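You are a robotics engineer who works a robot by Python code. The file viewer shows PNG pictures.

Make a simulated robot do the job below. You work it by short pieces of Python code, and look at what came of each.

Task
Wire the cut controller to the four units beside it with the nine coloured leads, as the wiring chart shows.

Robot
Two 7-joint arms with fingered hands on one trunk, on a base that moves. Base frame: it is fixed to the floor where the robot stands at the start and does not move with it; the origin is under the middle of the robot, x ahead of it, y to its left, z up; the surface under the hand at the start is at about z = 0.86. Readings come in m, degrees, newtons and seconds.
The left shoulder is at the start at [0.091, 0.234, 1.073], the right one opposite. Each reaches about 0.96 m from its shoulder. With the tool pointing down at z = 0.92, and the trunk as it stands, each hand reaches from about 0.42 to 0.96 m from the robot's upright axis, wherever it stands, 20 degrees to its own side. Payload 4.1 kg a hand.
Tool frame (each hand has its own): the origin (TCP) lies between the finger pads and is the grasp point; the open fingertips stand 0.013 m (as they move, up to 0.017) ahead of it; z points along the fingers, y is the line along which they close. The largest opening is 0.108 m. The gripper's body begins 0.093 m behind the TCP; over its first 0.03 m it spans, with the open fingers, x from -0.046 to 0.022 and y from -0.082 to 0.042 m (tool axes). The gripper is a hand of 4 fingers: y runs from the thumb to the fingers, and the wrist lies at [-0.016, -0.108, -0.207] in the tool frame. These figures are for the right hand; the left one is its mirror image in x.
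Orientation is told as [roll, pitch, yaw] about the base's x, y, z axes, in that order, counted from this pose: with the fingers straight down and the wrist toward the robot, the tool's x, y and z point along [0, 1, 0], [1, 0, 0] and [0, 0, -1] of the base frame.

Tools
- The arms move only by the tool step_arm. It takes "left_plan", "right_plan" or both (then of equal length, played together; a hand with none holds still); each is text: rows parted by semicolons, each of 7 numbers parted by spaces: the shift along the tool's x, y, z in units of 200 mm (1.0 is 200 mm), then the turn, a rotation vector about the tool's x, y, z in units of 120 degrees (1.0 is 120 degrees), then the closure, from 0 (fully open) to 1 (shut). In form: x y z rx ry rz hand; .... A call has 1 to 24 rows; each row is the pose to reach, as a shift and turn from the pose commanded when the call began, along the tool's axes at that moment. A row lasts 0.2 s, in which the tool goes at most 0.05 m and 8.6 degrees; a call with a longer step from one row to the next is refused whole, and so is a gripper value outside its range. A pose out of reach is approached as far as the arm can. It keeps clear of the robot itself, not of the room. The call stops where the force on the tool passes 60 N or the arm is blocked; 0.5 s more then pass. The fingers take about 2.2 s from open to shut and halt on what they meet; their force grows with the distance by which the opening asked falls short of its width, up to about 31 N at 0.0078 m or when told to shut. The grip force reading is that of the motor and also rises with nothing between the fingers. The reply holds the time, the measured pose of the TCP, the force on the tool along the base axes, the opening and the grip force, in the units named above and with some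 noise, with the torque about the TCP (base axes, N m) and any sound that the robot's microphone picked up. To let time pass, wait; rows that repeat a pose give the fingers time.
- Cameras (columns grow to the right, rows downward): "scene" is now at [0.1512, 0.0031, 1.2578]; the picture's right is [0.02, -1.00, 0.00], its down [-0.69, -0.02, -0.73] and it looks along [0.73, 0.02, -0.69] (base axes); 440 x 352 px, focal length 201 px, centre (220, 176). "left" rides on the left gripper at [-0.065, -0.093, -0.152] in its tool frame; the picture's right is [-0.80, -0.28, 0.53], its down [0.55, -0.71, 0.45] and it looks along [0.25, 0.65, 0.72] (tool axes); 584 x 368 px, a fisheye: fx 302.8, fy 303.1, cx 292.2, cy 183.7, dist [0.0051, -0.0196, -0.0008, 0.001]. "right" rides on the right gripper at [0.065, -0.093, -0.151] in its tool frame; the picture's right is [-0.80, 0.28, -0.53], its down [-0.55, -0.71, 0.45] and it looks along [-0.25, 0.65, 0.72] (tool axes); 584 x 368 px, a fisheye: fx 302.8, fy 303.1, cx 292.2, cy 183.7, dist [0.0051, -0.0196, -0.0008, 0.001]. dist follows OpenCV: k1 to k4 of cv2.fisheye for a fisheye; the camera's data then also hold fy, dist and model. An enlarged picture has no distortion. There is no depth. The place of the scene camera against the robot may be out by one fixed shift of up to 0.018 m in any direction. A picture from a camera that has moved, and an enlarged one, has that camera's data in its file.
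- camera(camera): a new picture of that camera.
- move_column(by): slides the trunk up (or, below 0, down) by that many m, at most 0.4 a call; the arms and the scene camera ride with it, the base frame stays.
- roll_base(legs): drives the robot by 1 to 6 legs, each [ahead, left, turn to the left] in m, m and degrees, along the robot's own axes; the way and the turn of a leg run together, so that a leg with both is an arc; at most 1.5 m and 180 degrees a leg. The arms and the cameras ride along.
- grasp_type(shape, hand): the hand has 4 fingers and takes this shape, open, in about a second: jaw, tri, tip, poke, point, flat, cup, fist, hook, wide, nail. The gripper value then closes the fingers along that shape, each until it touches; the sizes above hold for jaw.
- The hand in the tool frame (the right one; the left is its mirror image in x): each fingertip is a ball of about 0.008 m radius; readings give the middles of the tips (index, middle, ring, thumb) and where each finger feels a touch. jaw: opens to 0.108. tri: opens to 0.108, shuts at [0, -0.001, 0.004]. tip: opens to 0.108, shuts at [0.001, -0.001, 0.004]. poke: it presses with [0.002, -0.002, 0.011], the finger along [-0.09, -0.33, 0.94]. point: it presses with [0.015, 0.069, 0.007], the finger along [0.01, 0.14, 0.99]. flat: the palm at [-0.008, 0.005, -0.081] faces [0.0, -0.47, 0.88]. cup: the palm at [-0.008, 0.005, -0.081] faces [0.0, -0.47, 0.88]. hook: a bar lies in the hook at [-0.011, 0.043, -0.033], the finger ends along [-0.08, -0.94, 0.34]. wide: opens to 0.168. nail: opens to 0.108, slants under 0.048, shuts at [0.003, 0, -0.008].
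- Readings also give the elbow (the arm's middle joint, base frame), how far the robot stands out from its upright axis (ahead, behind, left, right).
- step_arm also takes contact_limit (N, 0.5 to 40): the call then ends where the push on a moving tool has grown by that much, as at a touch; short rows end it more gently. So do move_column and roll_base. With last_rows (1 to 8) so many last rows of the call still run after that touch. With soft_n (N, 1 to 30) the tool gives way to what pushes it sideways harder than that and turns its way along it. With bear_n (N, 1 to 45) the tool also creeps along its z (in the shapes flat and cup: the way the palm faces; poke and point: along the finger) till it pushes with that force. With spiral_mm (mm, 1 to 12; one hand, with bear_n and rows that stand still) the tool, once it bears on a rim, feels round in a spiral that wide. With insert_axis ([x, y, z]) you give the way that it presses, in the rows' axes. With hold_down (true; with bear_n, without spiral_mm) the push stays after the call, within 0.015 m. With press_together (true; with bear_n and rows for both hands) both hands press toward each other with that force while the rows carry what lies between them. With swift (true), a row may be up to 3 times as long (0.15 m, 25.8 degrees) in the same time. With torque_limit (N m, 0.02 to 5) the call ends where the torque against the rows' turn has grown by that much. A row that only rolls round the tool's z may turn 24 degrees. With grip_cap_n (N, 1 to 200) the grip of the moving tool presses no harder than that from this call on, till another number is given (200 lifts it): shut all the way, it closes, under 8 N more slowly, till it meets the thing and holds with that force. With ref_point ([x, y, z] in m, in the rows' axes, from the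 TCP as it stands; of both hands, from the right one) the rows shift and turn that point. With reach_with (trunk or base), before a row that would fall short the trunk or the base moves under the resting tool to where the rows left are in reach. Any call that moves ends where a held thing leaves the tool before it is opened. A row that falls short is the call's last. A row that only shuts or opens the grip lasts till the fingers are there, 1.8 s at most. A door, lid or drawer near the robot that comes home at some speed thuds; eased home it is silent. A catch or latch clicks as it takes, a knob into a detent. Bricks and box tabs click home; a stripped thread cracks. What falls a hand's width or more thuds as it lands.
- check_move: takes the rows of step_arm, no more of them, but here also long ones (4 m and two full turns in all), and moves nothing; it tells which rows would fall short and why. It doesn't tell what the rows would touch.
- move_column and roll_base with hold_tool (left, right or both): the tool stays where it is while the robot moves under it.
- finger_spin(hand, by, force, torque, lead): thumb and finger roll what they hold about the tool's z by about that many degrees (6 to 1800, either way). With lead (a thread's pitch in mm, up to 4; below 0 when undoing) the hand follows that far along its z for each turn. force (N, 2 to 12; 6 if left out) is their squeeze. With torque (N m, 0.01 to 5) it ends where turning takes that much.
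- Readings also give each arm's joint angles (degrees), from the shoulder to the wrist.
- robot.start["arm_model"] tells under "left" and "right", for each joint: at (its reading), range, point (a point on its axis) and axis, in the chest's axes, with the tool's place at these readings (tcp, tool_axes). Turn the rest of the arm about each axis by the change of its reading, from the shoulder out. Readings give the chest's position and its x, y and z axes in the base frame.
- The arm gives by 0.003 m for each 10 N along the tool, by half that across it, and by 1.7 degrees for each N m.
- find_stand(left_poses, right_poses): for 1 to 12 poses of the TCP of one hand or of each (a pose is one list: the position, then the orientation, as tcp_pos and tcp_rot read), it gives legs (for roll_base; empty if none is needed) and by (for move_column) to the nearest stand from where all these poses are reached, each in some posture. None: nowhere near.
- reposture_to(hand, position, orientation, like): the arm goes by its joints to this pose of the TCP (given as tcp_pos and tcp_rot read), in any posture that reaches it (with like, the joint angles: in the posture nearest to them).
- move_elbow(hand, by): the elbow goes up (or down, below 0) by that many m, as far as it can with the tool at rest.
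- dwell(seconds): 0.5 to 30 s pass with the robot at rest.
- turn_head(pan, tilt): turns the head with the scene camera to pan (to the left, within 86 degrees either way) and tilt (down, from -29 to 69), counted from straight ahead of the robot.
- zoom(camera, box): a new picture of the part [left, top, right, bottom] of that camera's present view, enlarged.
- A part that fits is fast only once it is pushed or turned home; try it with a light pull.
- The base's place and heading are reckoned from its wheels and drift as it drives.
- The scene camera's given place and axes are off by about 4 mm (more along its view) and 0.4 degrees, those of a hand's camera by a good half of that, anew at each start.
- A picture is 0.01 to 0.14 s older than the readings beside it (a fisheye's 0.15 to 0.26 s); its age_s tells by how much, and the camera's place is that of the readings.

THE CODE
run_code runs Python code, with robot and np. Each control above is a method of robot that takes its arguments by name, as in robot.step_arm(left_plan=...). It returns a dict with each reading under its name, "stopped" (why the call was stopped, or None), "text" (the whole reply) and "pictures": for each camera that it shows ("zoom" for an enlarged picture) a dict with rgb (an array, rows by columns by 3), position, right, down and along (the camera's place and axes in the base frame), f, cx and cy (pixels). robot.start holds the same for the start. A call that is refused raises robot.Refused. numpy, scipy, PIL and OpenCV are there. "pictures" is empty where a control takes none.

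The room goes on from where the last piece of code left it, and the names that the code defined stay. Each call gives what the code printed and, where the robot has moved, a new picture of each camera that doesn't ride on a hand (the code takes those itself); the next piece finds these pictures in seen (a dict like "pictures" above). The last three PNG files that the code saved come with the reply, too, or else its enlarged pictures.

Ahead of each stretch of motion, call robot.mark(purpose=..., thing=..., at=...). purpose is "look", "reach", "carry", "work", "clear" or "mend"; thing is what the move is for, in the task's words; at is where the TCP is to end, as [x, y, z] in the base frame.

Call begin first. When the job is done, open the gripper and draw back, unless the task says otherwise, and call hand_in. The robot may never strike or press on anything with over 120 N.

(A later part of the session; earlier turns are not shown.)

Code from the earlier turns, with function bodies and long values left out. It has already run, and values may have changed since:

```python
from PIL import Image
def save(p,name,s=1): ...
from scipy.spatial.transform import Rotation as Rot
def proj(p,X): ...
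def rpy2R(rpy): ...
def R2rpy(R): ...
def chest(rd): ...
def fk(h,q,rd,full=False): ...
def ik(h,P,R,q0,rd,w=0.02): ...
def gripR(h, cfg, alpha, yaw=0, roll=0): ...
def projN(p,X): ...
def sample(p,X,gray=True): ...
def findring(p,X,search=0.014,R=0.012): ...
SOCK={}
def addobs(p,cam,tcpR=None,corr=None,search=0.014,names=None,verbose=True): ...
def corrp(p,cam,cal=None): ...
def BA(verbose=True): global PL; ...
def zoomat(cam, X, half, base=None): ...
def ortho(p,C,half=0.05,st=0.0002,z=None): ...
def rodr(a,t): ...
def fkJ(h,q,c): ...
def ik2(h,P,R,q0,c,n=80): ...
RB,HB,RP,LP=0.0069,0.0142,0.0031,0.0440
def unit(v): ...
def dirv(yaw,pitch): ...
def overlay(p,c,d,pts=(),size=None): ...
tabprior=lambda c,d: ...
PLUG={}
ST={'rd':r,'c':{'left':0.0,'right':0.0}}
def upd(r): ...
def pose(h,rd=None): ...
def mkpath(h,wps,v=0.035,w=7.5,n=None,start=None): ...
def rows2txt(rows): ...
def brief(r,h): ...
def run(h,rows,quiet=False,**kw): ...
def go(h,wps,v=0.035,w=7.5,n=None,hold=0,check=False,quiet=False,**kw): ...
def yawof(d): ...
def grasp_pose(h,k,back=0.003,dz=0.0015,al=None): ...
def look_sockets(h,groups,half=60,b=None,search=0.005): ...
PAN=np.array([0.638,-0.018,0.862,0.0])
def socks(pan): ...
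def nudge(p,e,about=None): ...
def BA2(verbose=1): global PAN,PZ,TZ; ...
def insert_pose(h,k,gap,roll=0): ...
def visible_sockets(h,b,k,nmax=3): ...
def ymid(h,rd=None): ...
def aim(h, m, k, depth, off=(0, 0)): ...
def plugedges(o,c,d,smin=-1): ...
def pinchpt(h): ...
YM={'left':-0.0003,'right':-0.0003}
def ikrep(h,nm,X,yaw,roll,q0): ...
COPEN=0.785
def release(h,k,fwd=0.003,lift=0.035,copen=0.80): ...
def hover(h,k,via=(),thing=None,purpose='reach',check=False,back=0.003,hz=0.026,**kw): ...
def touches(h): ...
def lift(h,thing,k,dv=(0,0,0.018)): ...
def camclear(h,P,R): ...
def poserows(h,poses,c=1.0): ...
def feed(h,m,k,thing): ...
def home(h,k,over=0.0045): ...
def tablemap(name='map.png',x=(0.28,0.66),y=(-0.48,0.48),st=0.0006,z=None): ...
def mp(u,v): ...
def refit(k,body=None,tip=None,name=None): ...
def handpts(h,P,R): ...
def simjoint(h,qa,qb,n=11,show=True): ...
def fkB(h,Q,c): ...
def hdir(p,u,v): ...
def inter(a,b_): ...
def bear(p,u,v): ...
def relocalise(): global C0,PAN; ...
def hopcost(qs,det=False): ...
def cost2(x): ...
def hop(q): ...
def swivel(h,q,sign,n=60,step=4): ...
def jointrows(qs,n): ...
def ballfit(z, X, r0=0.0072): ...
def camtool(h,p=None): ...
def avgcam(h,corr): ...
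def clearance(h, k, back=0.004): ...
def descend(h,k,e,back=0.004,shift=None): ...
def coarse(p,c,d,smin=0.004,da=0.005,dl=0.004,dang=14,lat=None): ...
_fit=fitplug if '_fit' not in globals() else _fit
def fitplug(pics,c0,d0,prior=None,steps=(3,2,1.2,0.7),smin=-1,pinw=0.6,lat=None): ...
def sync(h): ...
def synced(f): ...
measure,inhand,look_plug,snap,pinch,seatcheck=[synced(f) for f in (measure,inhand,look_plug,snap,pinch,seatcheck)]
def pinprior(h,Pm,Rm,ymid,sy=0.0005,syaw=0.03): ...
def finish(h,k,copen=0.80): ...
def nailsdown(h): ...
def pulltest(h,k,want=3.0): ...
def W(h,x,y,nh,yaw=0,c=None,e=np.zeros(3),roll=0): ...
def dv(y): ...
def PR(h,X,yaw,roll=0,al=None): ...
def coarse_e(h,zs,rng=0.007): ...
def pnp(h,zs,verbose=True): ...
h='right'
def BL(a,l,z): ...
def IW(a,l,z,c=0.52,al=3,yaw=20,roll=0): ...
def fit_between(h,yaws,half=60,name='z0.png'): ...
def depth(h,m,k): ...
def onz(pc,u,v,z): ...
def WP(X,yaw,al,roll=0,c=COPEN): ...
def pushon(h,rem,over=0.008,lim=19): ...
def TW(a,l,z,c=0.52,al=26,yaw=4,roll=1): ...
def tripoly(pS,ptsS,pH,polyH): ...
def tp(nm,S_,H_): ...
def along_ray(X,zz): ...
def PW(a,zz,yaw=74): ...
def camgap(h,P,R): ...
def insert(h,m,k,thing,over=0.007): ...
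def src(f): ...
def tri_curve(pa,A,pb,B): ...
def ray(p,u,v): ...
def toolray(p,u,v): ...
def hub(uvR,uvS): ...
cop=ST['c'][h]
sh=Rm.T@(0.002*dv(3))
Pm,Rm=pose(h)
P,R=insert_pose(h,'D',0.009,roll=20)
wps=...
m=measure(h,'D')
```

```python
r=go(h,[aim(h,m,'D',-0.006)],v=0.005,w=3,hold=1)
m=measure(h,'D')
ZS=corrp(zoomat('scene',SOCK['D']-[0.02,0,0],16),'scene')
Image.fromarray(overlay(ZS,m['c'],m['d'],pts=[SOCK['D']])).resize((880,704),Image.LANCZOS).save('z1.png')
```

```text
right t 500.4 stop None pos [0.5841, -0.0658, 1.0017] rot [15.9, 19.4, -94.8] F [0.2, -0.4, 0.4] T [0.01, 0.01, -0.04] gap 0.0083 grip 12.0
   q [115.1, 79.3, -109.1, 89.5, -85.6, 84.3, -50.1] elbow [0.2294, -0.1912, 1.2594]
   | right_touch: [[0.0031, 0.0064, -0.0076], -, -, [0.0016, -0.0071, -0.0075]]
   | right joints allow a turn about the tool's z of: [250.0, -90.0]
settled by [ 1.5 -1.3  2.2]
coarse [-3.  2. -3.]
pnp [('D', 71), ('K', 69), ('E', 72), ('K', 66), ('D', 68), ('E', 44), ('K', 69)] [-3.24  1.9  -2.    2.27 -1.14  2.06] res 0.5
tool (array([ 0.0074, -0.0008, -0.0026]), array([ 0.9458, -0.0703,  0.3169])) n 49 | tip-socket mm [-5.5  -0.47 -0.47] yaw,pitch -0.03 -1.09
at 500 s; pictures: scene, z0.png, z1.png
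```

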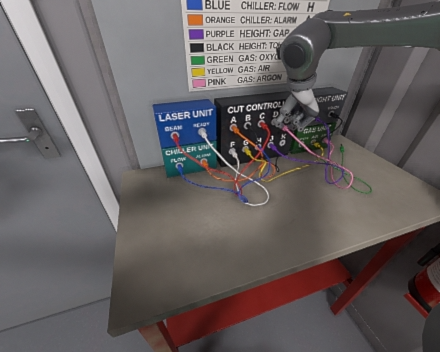

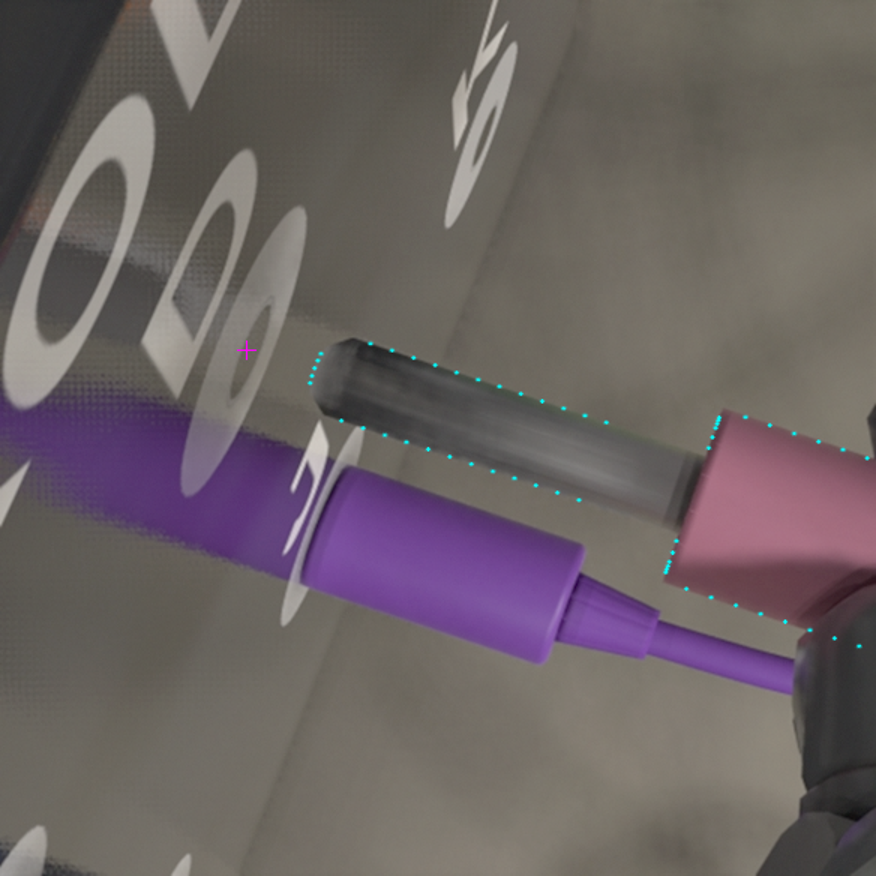

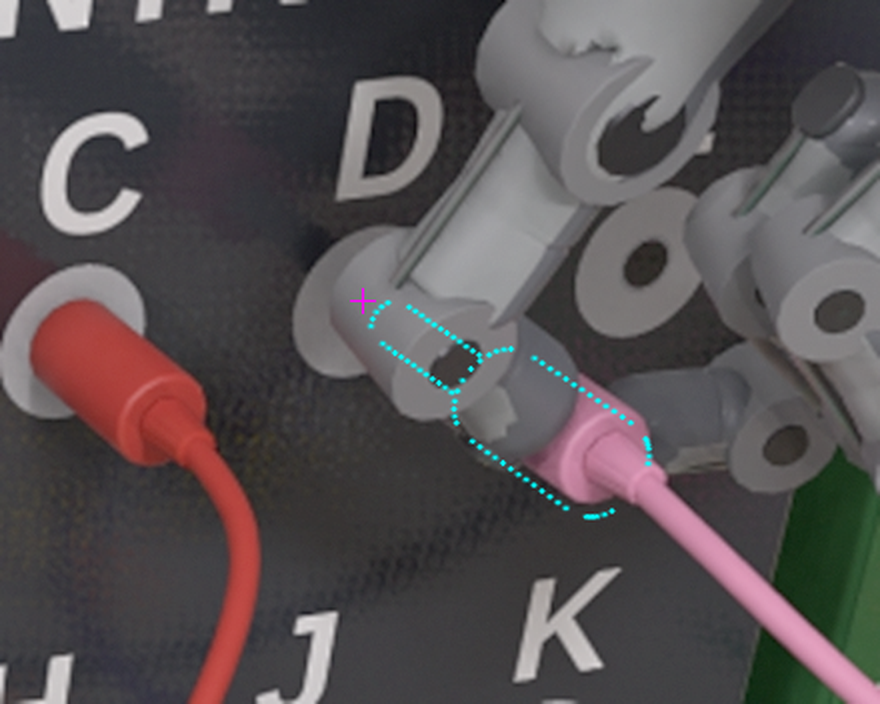

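```python
print(proj(ZS,SOCK['E'])*2, proj(ZS,SOCK['D'])*2, ZS['f']/((SOCK['D']-ZS['position'])@ZS['along'])*2/1000)
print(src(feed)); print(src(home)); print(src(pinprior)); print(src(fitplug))
ZS=corrp(zoomat('scene',m['c'],14),'scene')
cC=SOCK['C']-[0.014,0,0]
im=overlay(ZS,m['c'],m['d'],pts=[SOCK['D'],SOCK['E'],m['c']-0.014*m['d'],m['c']-0.024*m['d']])
Image.fromarray(im).resize((1320,1056),Image.LANCZOS).save('z1.png')
```

```text
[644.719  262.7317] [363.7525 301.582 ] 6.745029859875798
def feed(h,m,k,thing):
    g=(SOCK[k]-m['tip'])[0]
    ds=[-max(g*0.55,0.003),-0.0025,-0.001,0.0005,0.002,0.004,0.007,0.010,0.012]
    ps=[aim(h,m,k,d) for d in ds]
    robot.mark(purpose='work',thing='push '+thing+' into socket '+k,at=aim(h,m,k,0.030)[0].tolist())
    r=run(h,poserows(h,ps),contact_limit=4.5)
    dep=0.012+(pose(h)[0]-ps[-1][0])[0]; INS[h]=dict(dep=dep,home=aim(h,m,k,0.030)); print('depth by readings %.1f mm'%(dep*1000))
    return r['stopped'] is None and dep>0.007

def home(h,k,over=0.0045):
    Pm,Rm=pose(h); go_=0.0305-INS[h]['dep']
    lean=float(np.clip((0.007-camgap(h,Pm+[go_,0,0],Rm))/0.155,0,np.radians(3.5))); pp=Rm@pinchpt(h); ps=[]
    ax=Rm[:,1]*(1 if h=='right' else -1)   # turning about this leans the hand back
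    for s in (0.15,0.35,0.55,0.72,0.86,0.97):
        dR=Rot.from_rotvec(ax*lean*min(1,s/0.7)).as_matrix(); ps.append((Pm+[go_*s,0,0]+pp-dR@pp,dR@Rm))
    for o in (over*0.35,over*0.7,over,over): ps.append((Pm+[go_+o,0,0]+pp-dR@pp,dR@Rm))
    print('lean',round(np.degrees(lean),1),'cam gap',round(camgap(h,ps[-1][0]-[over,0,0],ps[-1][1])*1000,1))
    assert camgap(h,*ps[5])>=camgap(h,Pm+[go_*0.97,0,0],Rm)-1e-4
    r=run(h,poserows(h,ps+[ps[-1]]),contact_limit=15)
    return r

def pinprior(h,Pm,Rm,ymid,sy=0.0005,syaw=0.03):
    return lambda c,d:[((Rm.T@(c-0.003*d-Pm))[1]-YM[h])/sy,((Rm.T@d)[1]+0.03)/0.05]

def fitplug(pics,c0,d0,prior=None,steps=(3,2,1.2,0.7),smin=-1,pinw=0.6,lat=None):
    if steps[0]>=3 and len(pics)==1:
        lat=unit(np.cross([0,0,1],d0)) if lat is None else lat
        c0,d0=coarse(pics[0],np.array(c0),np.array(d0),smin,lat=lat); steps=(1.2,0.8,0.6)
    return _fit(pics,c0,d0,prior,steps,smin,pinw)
at 500 s; pictures: z1.png
```

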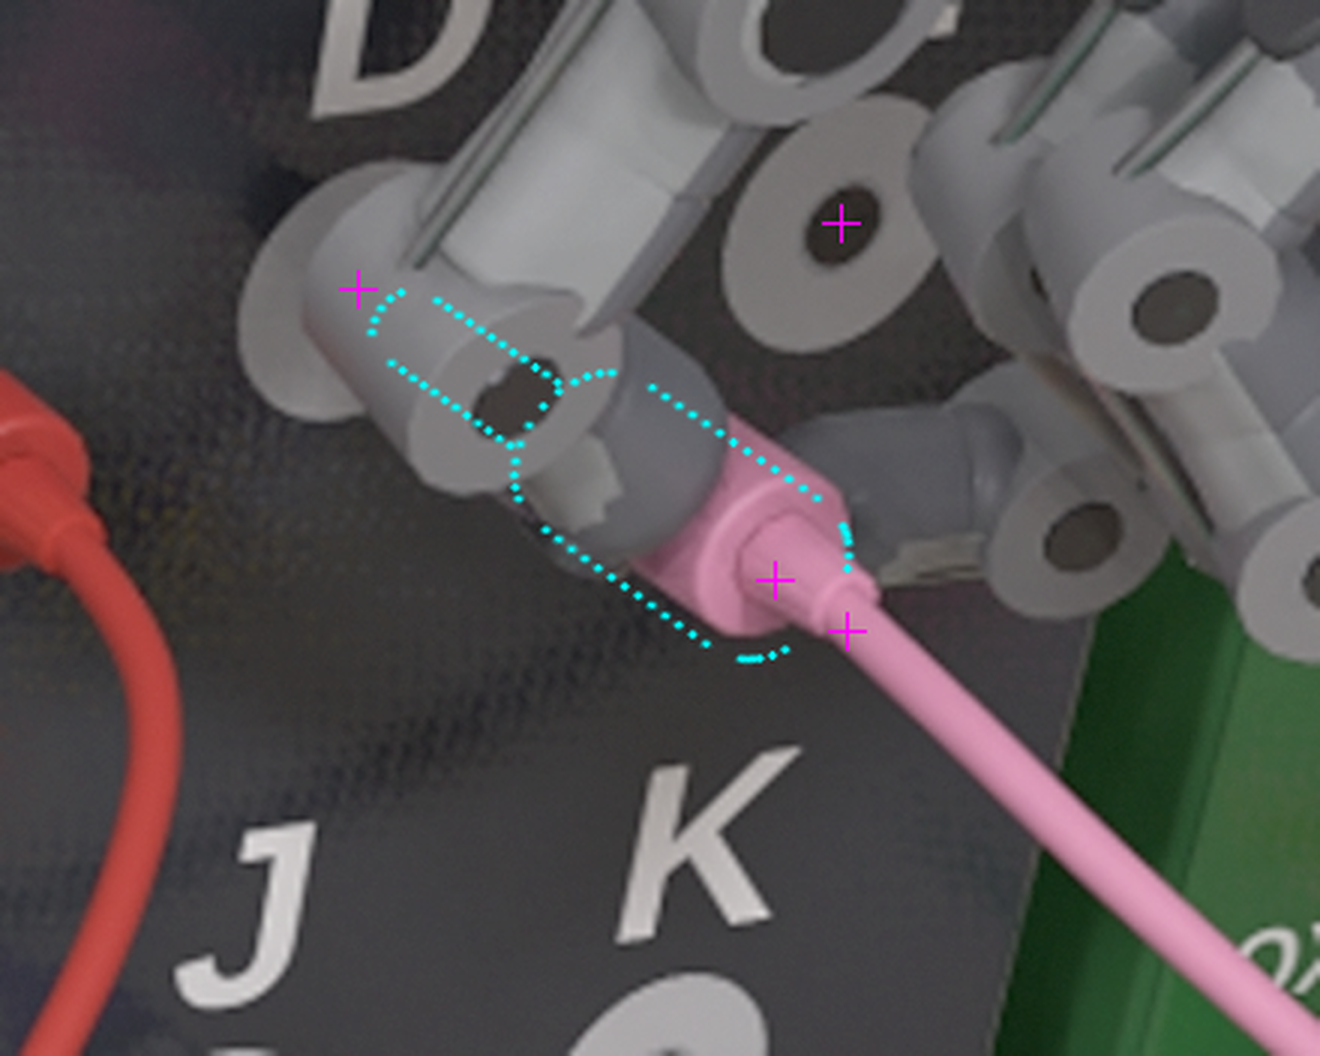

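```python
Pt,Rt=m['Pt'],m['Rt']
tips=[Pt+Rt@np.array(t) for t in ST['rd'][h+'_fingertips']]
uv_rear=np.array([771,556])/3; uv_sr=np.array([848,607])/3
print(proj(ZS,m['c']-0.014*m['d'])*3)
sc=ZS['f']/((m['c']-ZS['position'])@ZS['along'])/1000
for sy in (0.0004,0.0012):
    pr=lambda c,d:[((Rt.T@(c-0.003*d-Pt))[1]-YM[h])/sy,((Rt.T@d)[1]+0.03)/0.05,*((proj(ZS,c-0.014*d)-uv_rear)/sc/0.25)]
    c,d,n=_fit([m['z']],m['c'],m['d'],pr,(1.2,0.8,0.6),0.006,1)
    print(sy,np.round((c+LP*d-SOCK['D'])*1000,2),round(yawof(d),2),round(np.degrees(np.arcsin(d[2])),2),n,np.round(pr(c,d),2))
Image.fromarray(overlay(ZS,c,d,pts=tips+[c-0.014*d])).resize((1320,1056),Image.LANCZOS).save('z1.png')
# seated purple plug as a check on the hand camera's pose
cJ,dJ,n=_fit([m['z']],SOCK['J']-[0.0145,0,0],np.array([1.,0,0]),lambda c,d:[(c[2]-SOCK['J'][2])/0.0002,d[2]/0.004],(2,1.2,0.8),-1,0)
print(np.round((cJ-SOCK['J'])*1000,2),yawof(dJ),n)
```

```text
[775.6498 581.2999]
0.0004 [-5.61 -0.35  0.24] -0.28 -2.33 49 [-2.88 -0.58  1.93  1.07]
0.0012 [-5.61 -0.31  0.5 ] -0.3 -2.27 49 [-1.06 -0.58  1.91  0.35]
[-14.03   0.11   0.06] -0.25229442599463925 50
at 500 s; pictures: z1.png
```

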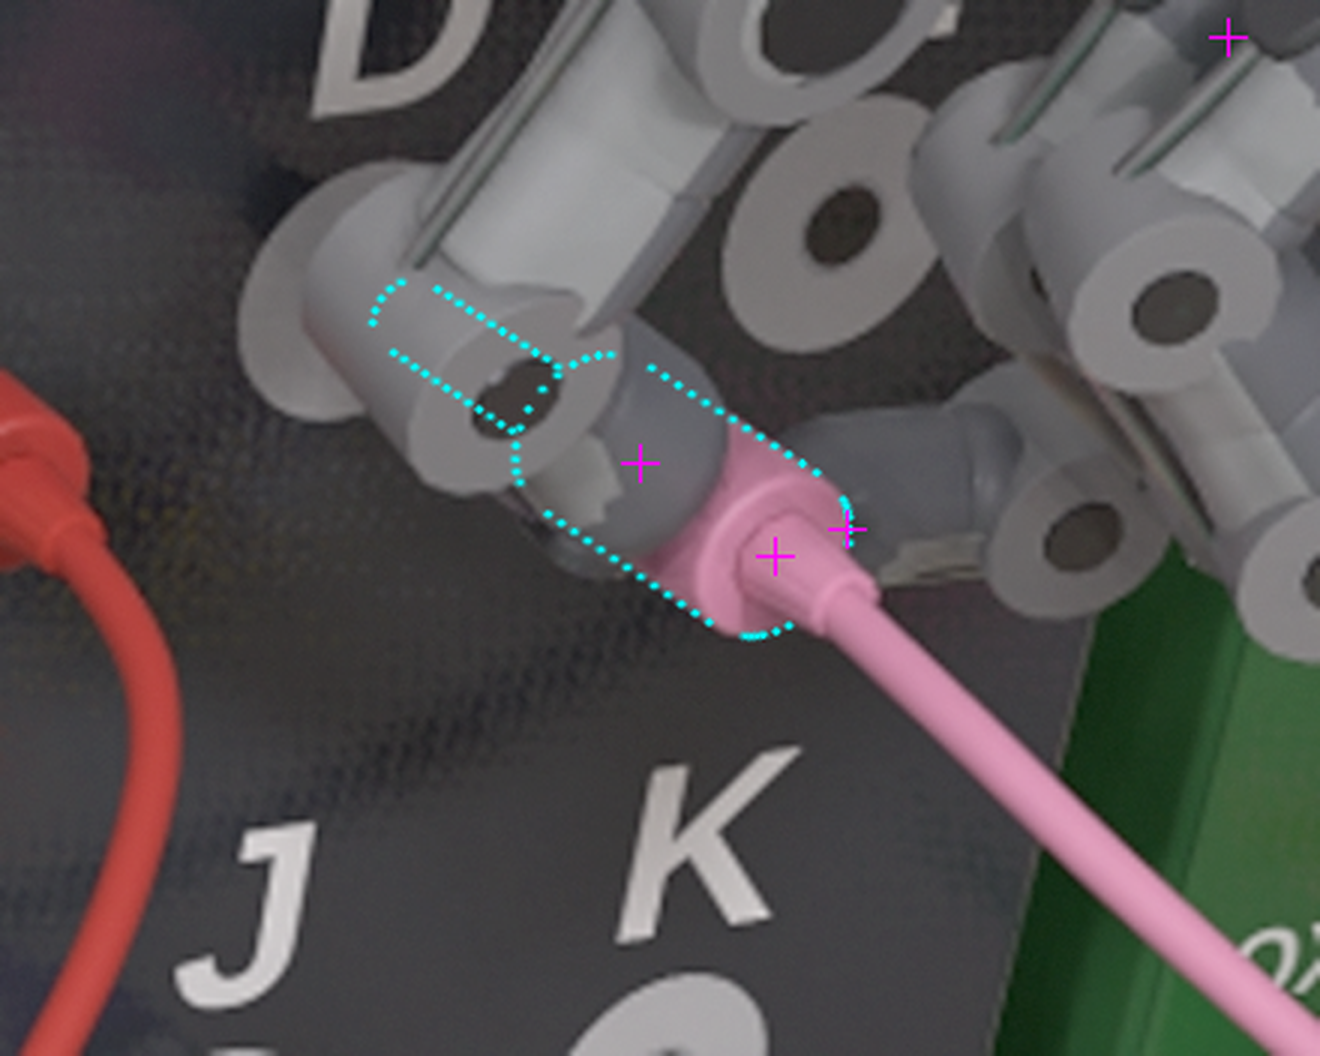

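```python
d=unit(np.array([1,np.tan(np.radians(-0.3)),np.tan(np.radians(-1.8))])); tip=SOCK['D']+[-0.0056,-0.0003,0.0006]
m.update(d=d,tip=tip,c=tip-LP*d); m['Pt']=m['Pt']+[0,0,0.0012]
ok=insert(h,m,'D','pink plug'); print(ok); depth(h,m,'D')
```

```text
right t 502.7 stop None pos [0.6025, -0.0653, 1.0007] rot [17.4, 19.7, -93.7] F [-2.2, -0.3, -0.2] T [-0.03, -0.02, 0.03] gap 0.0085 grip 17.9
   q [113.9, 78.0, -108.6, 87.3, -86.2, 82.4, -50.8] elbow [0.2379, -0.1871, 1.2543]
   | right_touch: [[0.0031, 0.0051, -0.0075], -, -, [0.0008, -0.0072, -0.0079]]
   | right joints allow a turn about the tool's z of: [250.0, -90.0]
depth by readings 11.1 mm
lean 0.0 cam gap 50.0
right t 505.4 stop None pos [0.6222, -0.0652, 0.9994] rot [17.3, 19.6, -93.9] F [-15.8, -1.1, -2.1] T [0.05, -0.11, 0.04] gap 0.0089 grip 26.5
   q [112.3, 75.0, -108.0, 82.1, -85.6, 82.0, -53.0] elbow [0.2553, -0.1792, 1.2518]
   | left_mean force: [0.05, 0.16, 0.07]
   | right_mean force: [-15.9, -1.05, -1.24]
   | right_touch: [[0.0019, 0.0061, -0.0057], -, -, [0.0012, -0.0071, -0.005]]
   | right joints allow a turn about the tool's z of: [260.0, -90.0]
   | heard: snap
settled by [ 1.8 -1.4  2.7]
True
depth est [32.8  0.3 -1.1]
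at 505 s; pictures: scene, z0.png
```

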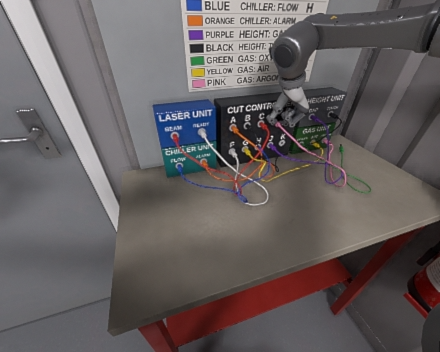

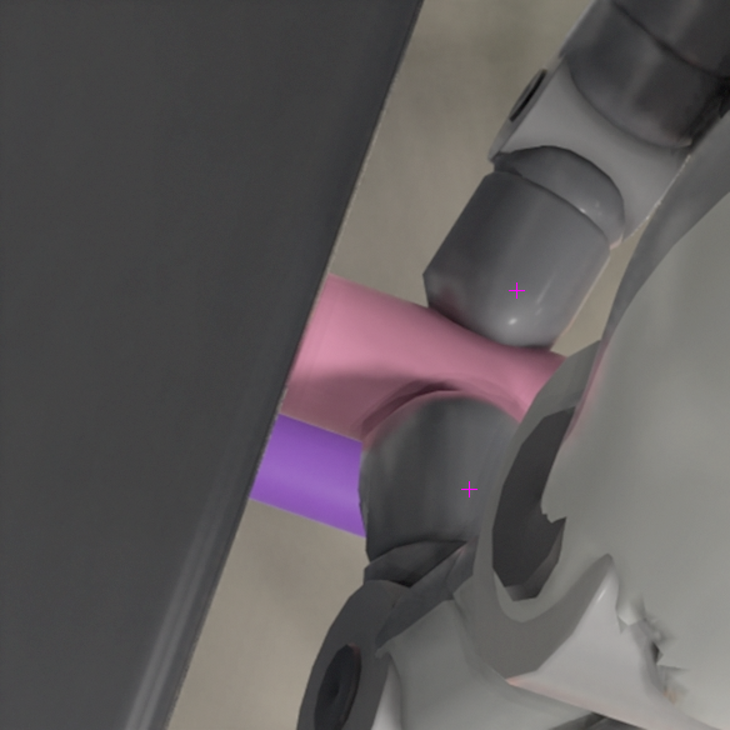

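```python
print(finish(h,'D',copen=0.80))
tablemap(x=(0.26,0.66))
save(zoomat('scene',np.array([0.56,-0.26,0.92]),48),'z0.png',2.5)
```

```text
right t 507.1 stop None pos [0.6203, -0.0641, 1.0004] rot [17.4, 19.6, -93.9] F [4.4, -2.8, -1.1] T [0.07, 0.08, -0.08] gap 0.0084 grip 25.9
   q [113.6, 75.6, -109.4, 83.3, -85.3, 81.5, -52.4] elbow [0.2507, -0.1788, 1.2566]
   | left_mean force: [0.0, -0.19, -0.22]
   | right_mean force: [3.71, -1.85, 0.08]
   | right_touch: [[0.0034, 0.0057, -0.0062], -, -, [0.0019, -0.0066, -0.0055]]
   | right joints allow a turn about the tool's z of: [250.0, -90.0]
settled by [ 1.2 -3.1  1.5]
pull 3.7 N
right t 509.8 stop None pos [0.5967, -0.0745, 1.0311] rot [17.5, 19.6, -93.9] F [-0.6, 0.2, -0.2] T [0.01, -0.02, 0.01] gap 0.0218 grip 0.2
   q [116.7, 79.4, -108.3, 86.0, -85.4, 85.3, -53.6] elbow [0.2272, -0.1914, 1.2654]
   | right joints allow a turn about the tool's z of: [250.0, -90.0]
True
at 510 s; pictures: scene, z1.png, map.png, z0.png
```

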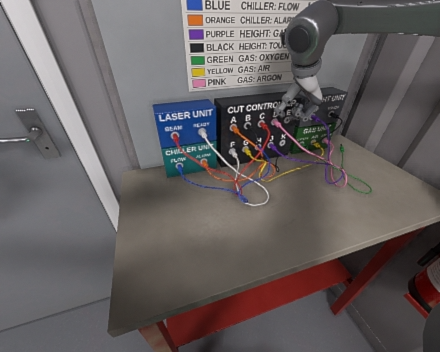

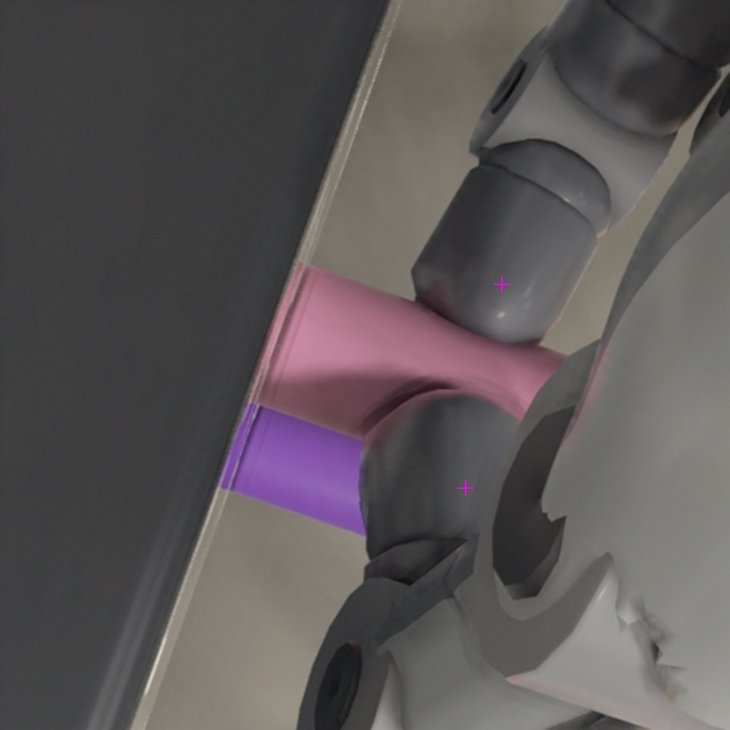

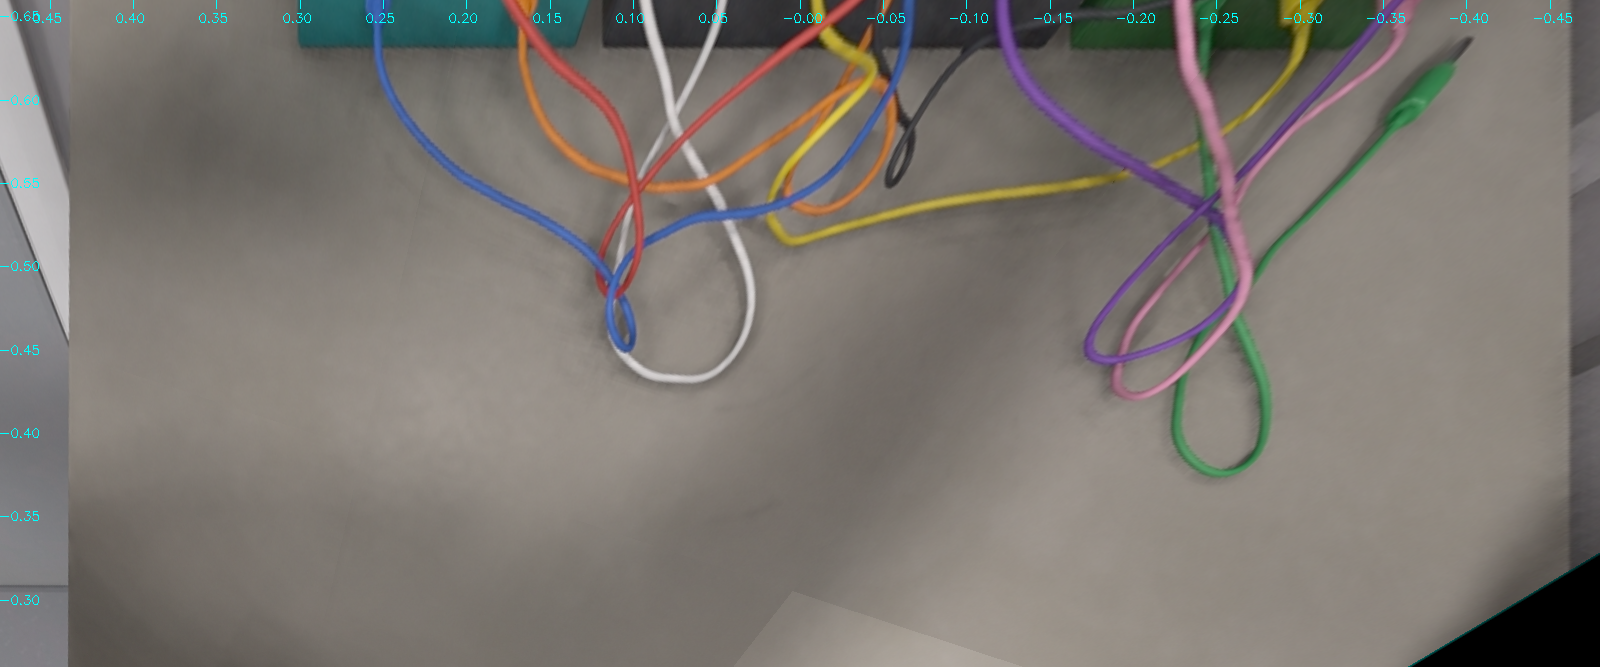

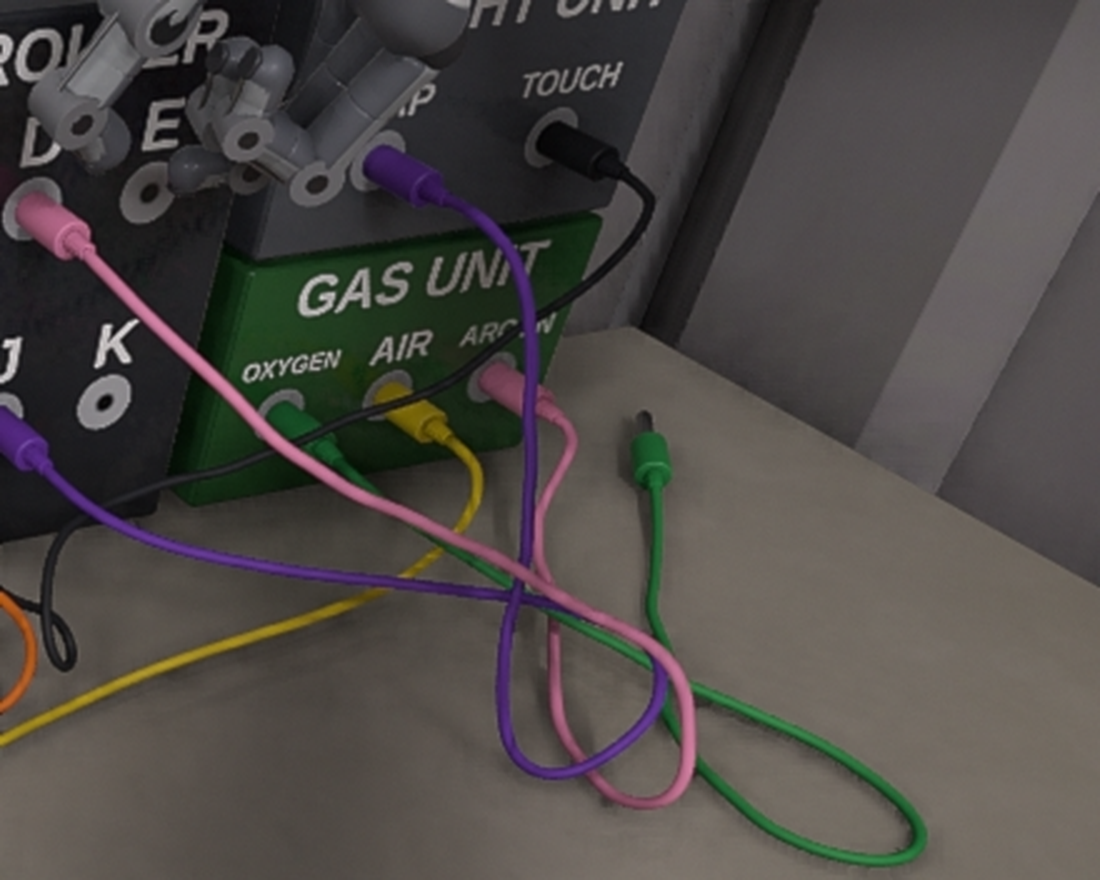

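```python
sync(h); Pm,Rm=pose(h)
a=refit('greenL',(1428,88),(1470,40))
Image.fromarray(a).resize((780,780)).save('a.png')
camp=Pm+Rm@[0.065,-0.093,-0.1515]
ZS2=corrp(zoomat('scene',camp,22),'scene')
o=np.array([0.065,-0.093,-0.1515]); rt=np.array([-0.8,0.28,-0.53]); dn=np.array([-0.55,-0.71,0.45]); al=np.array([-0.25,0.65,0.72])
box=[Pm+Rm@(o+a_*0.011*rt+b_*0.011*dn-c_*al) for a_ in(1,-1) for b_ in (1,-1) for c_ in (-0.002,0.02)]
Image.fromarray(overlay(ZS2,None,None,pts=box+[camp])).resize((1100,880),Image.LANCZOS).save('b.png')
ZS3=corrp(zoomat('scene',Pm+Rm@[-0.01,0.02,-0.035],18),'scene')
Image.fromarray(overlay(ZS3,None,None,pts=[Pm+Rm@np.array(t) for t in ST['rd'][h+'_fingertips']])).resize((1100,880),Image.LANCZOS).save('c.png')
```

```text
settled by [ 0.7 -1.7  3. ]
greenL [ 0.6024 -0.3715  0.868 ] -40.5 72 shift [ 4.9 -3.3  0. ]
at 510 s; pictures: a.png, b.png, c.png
```

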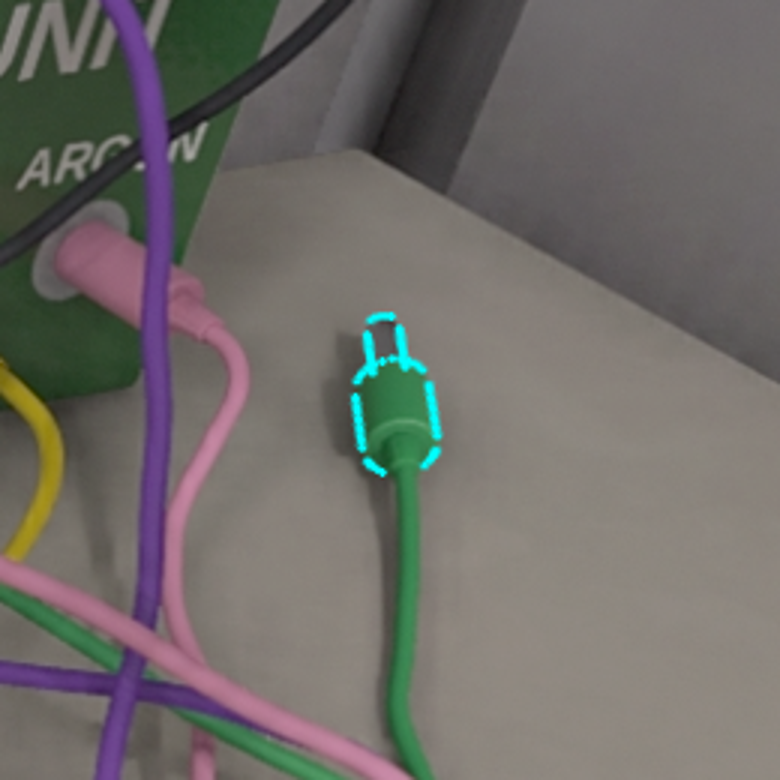

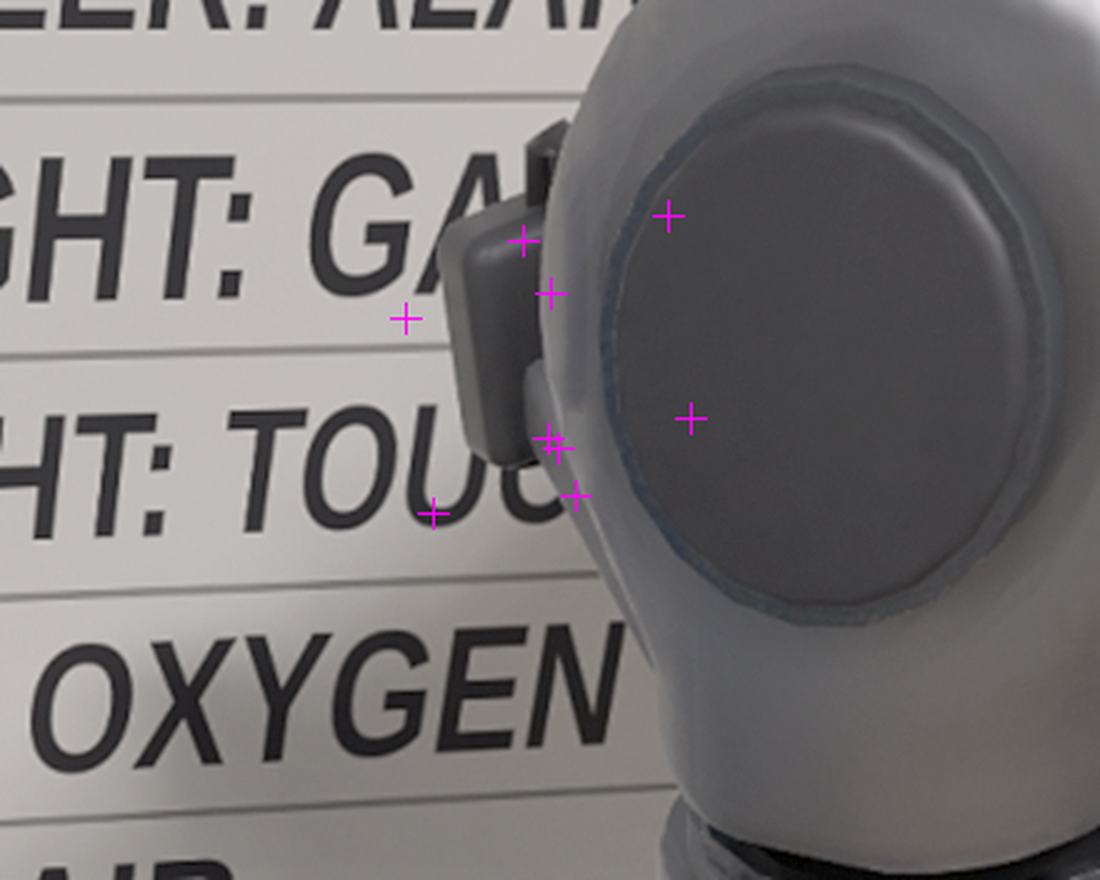

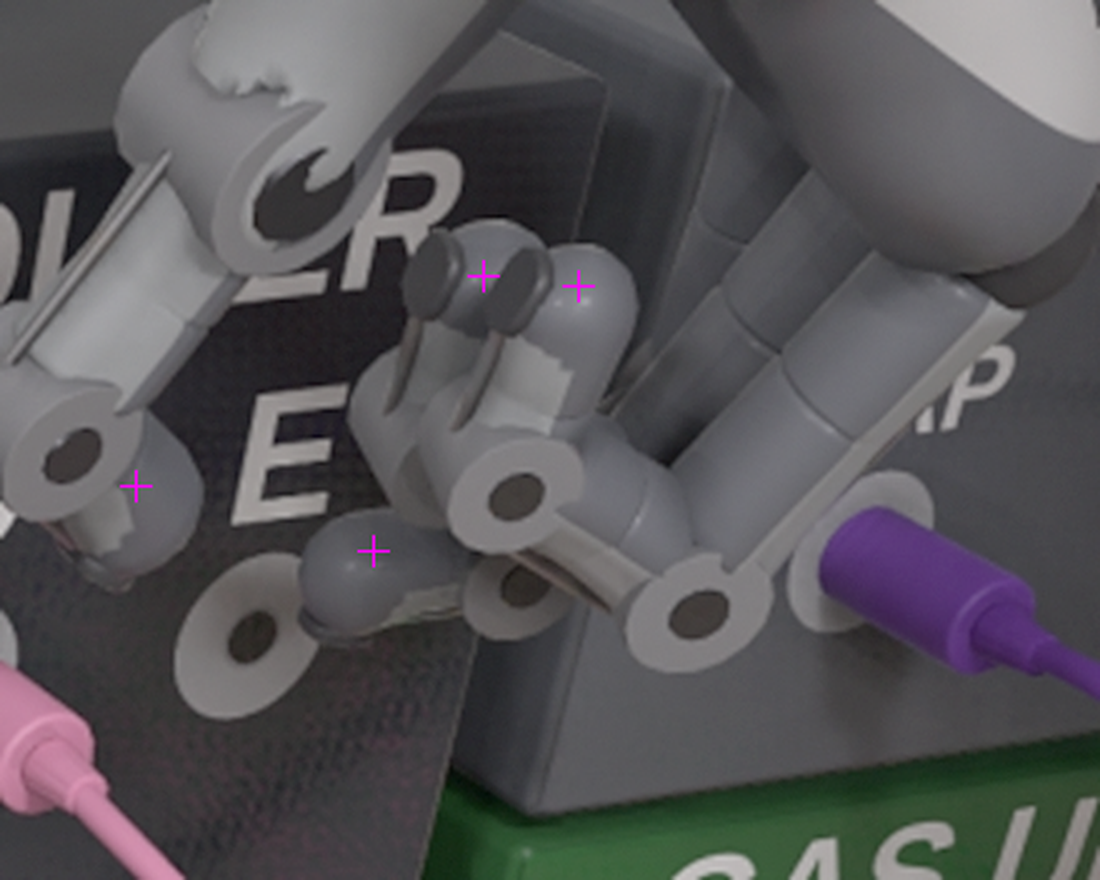

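```python
hubs=[]
for uv in ((517,497),(698,613)):
    for x in (-0.034,-0.038):
        o,d=toolray(ZS3,uv[0]/2.5,uv[1]/2.5); X=o+d*(x-o[0])/d[0]; print(uv,np.round(X*1000,1)); hubs.append(X)
o,d=toolray(ZS3,517/2.5,590/2.5)
for x in (-0.003,-0.006,-0.009): print('index hub',np.round((o+d*(x-o[0])/d[0])*1000,1))
c,d=PLUG['greenL']
for al in (20,25,28,30,35):
    R=gripR(h,'I',al,0); print(al,[round(((R@(X-pinchpt(h)))[2]+0.0075-0.008*np.cos(np.radians(al)))*1000,1) for X in hubs])
oc=np.array([0.065,-0.093,-0.1515])
def camdist(P,R):
    pts=np.array([P+R@(oc+a_*0.011*rt+b_*0.011*dn-c_*al_) for a_ in np.linspace(-1,1,5) for b_ in np.linspace(-1,1,5) for c_ in (-0.002,0.009,0.02)])
    T=SOCK['TOUCH']; segs=[(T-[s,0,0],0.007) for s in np.arange(0,0.025,0.003)]+[(T-[s,0,0],0.004) for s in (0.03,0.034,0.038)]
    return min(np.linalg.norm(pts-q,axis=1).min()-r_ for q,r_ in segs)*1000,(PAN[0]-pts[:,0].max())*1000
al_=np.array([-0.25,0.65,0.72])
for al in (20,25,28,30,33):
    print(al,[(y,*np.round(camdist(*WP(np.array([0.599,-0.369,0.868]),y,al)[:2]),1)) for y in (0,-5,-10,-15,-20,-25)])
```

```text
(517, 497) [-34.   -1.6 -38.7]
(517, 497) [-38.   -5.3 -40.7]
(698, 613) [-34.   32.5 -31.9]
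(698, 613) [-38.   28.5 -34. ]
index hub [ -3.   37.  -11.6]
index hub [ -6.   34.2 -13.1]
index hub [ -9.   31.4 -14.7]
20 [np.float64(16.7), np.float64(17.2), np.float64(10.3), np.float64(10.9)]
25 [np.float64(13.1), np.float64(13.2), np.float64(6.9), np.float64(7.1)]
28 [np.float64(10.9), np.float64(10.8), np.float64(4.9), np.float64(4.8)]
30 [np.float64(9.4), np.float64(9.1), np.float64(3.5), np.float64(3.3)]
35 [np.float64(5.7), np.float64(5.1), np.float64(0.2), np.float64(-0.4)]
20 [(0, np.float64(15.6), np.float64(14.4)), (-5, np.float64(14.3), np.float64(6.0)), (-10, np.float64(12.3), np.float64(-2.4)), (-15, np.float64(11.1), np.float64(-10.4)), (-20, np.float64(10.0), np.float64(-18.1)), (-25, np.float64(9.5), np.float64(-25.4))]
25 [(0, np.float64(17.3), np.float64(28.4)), (-5, np.float64(16.0), np.float64(21.0)), (-10, np.float64(14.8), np.float64(12.8)), (-15, np.float64(13.2), np.float64(4.5)), (-20, np.float64(11.4), np.float64(-3.6)), (-25, np.float64(10.2), np.float64(-11.9))]
28 [(0, np.float64(19.9), np.float64(36.8)), (-5, np.float64(17.4), np.float64(29.4)), (-10, np.float64(15.9), np.float64(21.9)), (-15, np.float64(14.7), np.float64(13.5)), (-20, np.float64(13.1), np.float64(5.1)), (-25, np.float64(11.2), np.float64(-4.1))]
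30 [(0, np.float64(20.4), np.float64(42.5)), (-5, np.float64(19.4), np.float64(35.0)), (-10, np.float64(16.8), np.float64(27.5)), (-15, np.float64(15.6), np.float64(19.5)), (-20, np.float64(14.2), np.float64(10.8)), (-25, np.float64(12.6), np.float64(1.1))]
33 [(0, np.float64(23.0), np.float64(50.9)), (-5, np.float64(20.6), np.float64(43.4)), (-10, np.float64(19.7), np.float64(35.8)), (-15, np.float64(17.0), np.float64(28.3)), (-20, np.float64(15.8), np.float64(18.8)), (-25, np.float64(14.4), np.float64(8.8))]
at 510 s; pictures: none, as the robot has not moved
```

```python
AL=28; YW=-17
c,d=PLUG['greenL']; A=c-0.006*d
wps=[WP((0.565,-0.13,1.048),-3,20,roll=12),WP((0.548,-0.27,1.048),-5,22,roll=3),WP((0.542,-0.365,1.025),-8,25),WP((0.555,-0.392,0.965),-13,28),WP((0.581,-0.382,0.918),YW,28),WP(A+[-0.003,-0.004,0.030],YW,28)]
rows=go(h,wps,v=0.03,check=True)
C0=chest(ST['rd'])[0]
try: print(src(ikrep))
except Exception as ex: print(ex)
P_,R_,_=WP(A,YW,28); Pm,Rm=pose(h)
print(robot.check_move(right_plan=rows2txt(np.vstack([rows,np.r_[Rm.T@(P_-Pm),np.degrees(Rot.from_matrix(Rm.T@R_).as_rotvec()),COPEN]])))['text'])
```

```text
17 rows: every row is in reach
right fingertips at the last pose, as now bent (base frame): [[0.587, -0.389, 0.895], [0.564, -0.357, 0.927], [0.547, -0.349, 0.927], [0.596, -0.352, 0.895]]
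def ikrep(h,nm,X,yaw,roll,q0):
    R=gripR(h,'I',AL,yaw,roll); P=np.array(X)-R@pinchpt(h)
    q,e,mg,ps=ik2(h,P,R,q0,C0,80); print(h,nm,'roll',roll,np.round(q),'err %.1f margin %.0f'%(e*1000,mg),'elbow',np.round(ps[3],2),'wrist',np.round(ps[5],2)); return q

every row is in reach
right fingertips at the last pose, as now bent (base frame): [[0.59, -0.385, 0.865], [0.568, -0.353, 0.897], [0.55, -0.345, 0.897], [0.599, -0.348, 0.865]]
at 510 s; pictures: scene
```

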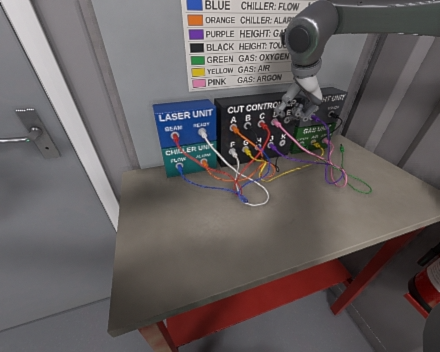

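```python
robot.mark(purpose='reach',thing='green plug',at=P_.tolist())
r=go(h,wps,v=0.03,hold=2)
e,b=look_plug(h,'greenL',name='z0.png',usepnp=False,smin=-0.01)
save(b,'a.png',2); save(zoomat('scene',np.array([0.59,-0.32,0.94]),32),'z1.png',2); print(PLUG)
```

```text
right t 513.8 stop None pos [0.5941, -0.3707, 0.8861] rot [27.8, 0.3, -107.0] F [0.3, 0.2, 0.6] T [0.02, -0.01, 0.01] gap 0.0234 grip 0.0
   q [99.7, 84.8, -119.5, 71.9, -109.5, 63.9, -48.8] elbow [0.2085, -0.2314, 1.2002]
   | left_mean force: [0.04, -0.08, -0.11]
   | right_mean force: [0.49, 0.06, -0.26]
   | right joints allow a turn about the tool's z of: [90.0, -190.0]
settled by [ 1.9 -2.5  0.7]
greenL moved mm [ 3.4 -0.8  0.1] yaw -40.5 -> -40.2 n 52
{'greenL': (array([ 0.6058, -0.3723,  0.8681]), array([ 0.764 , -0.6452, -0.0048]))}
at 514 s; pictures: scene, z0.png, a.png, z1.png
```

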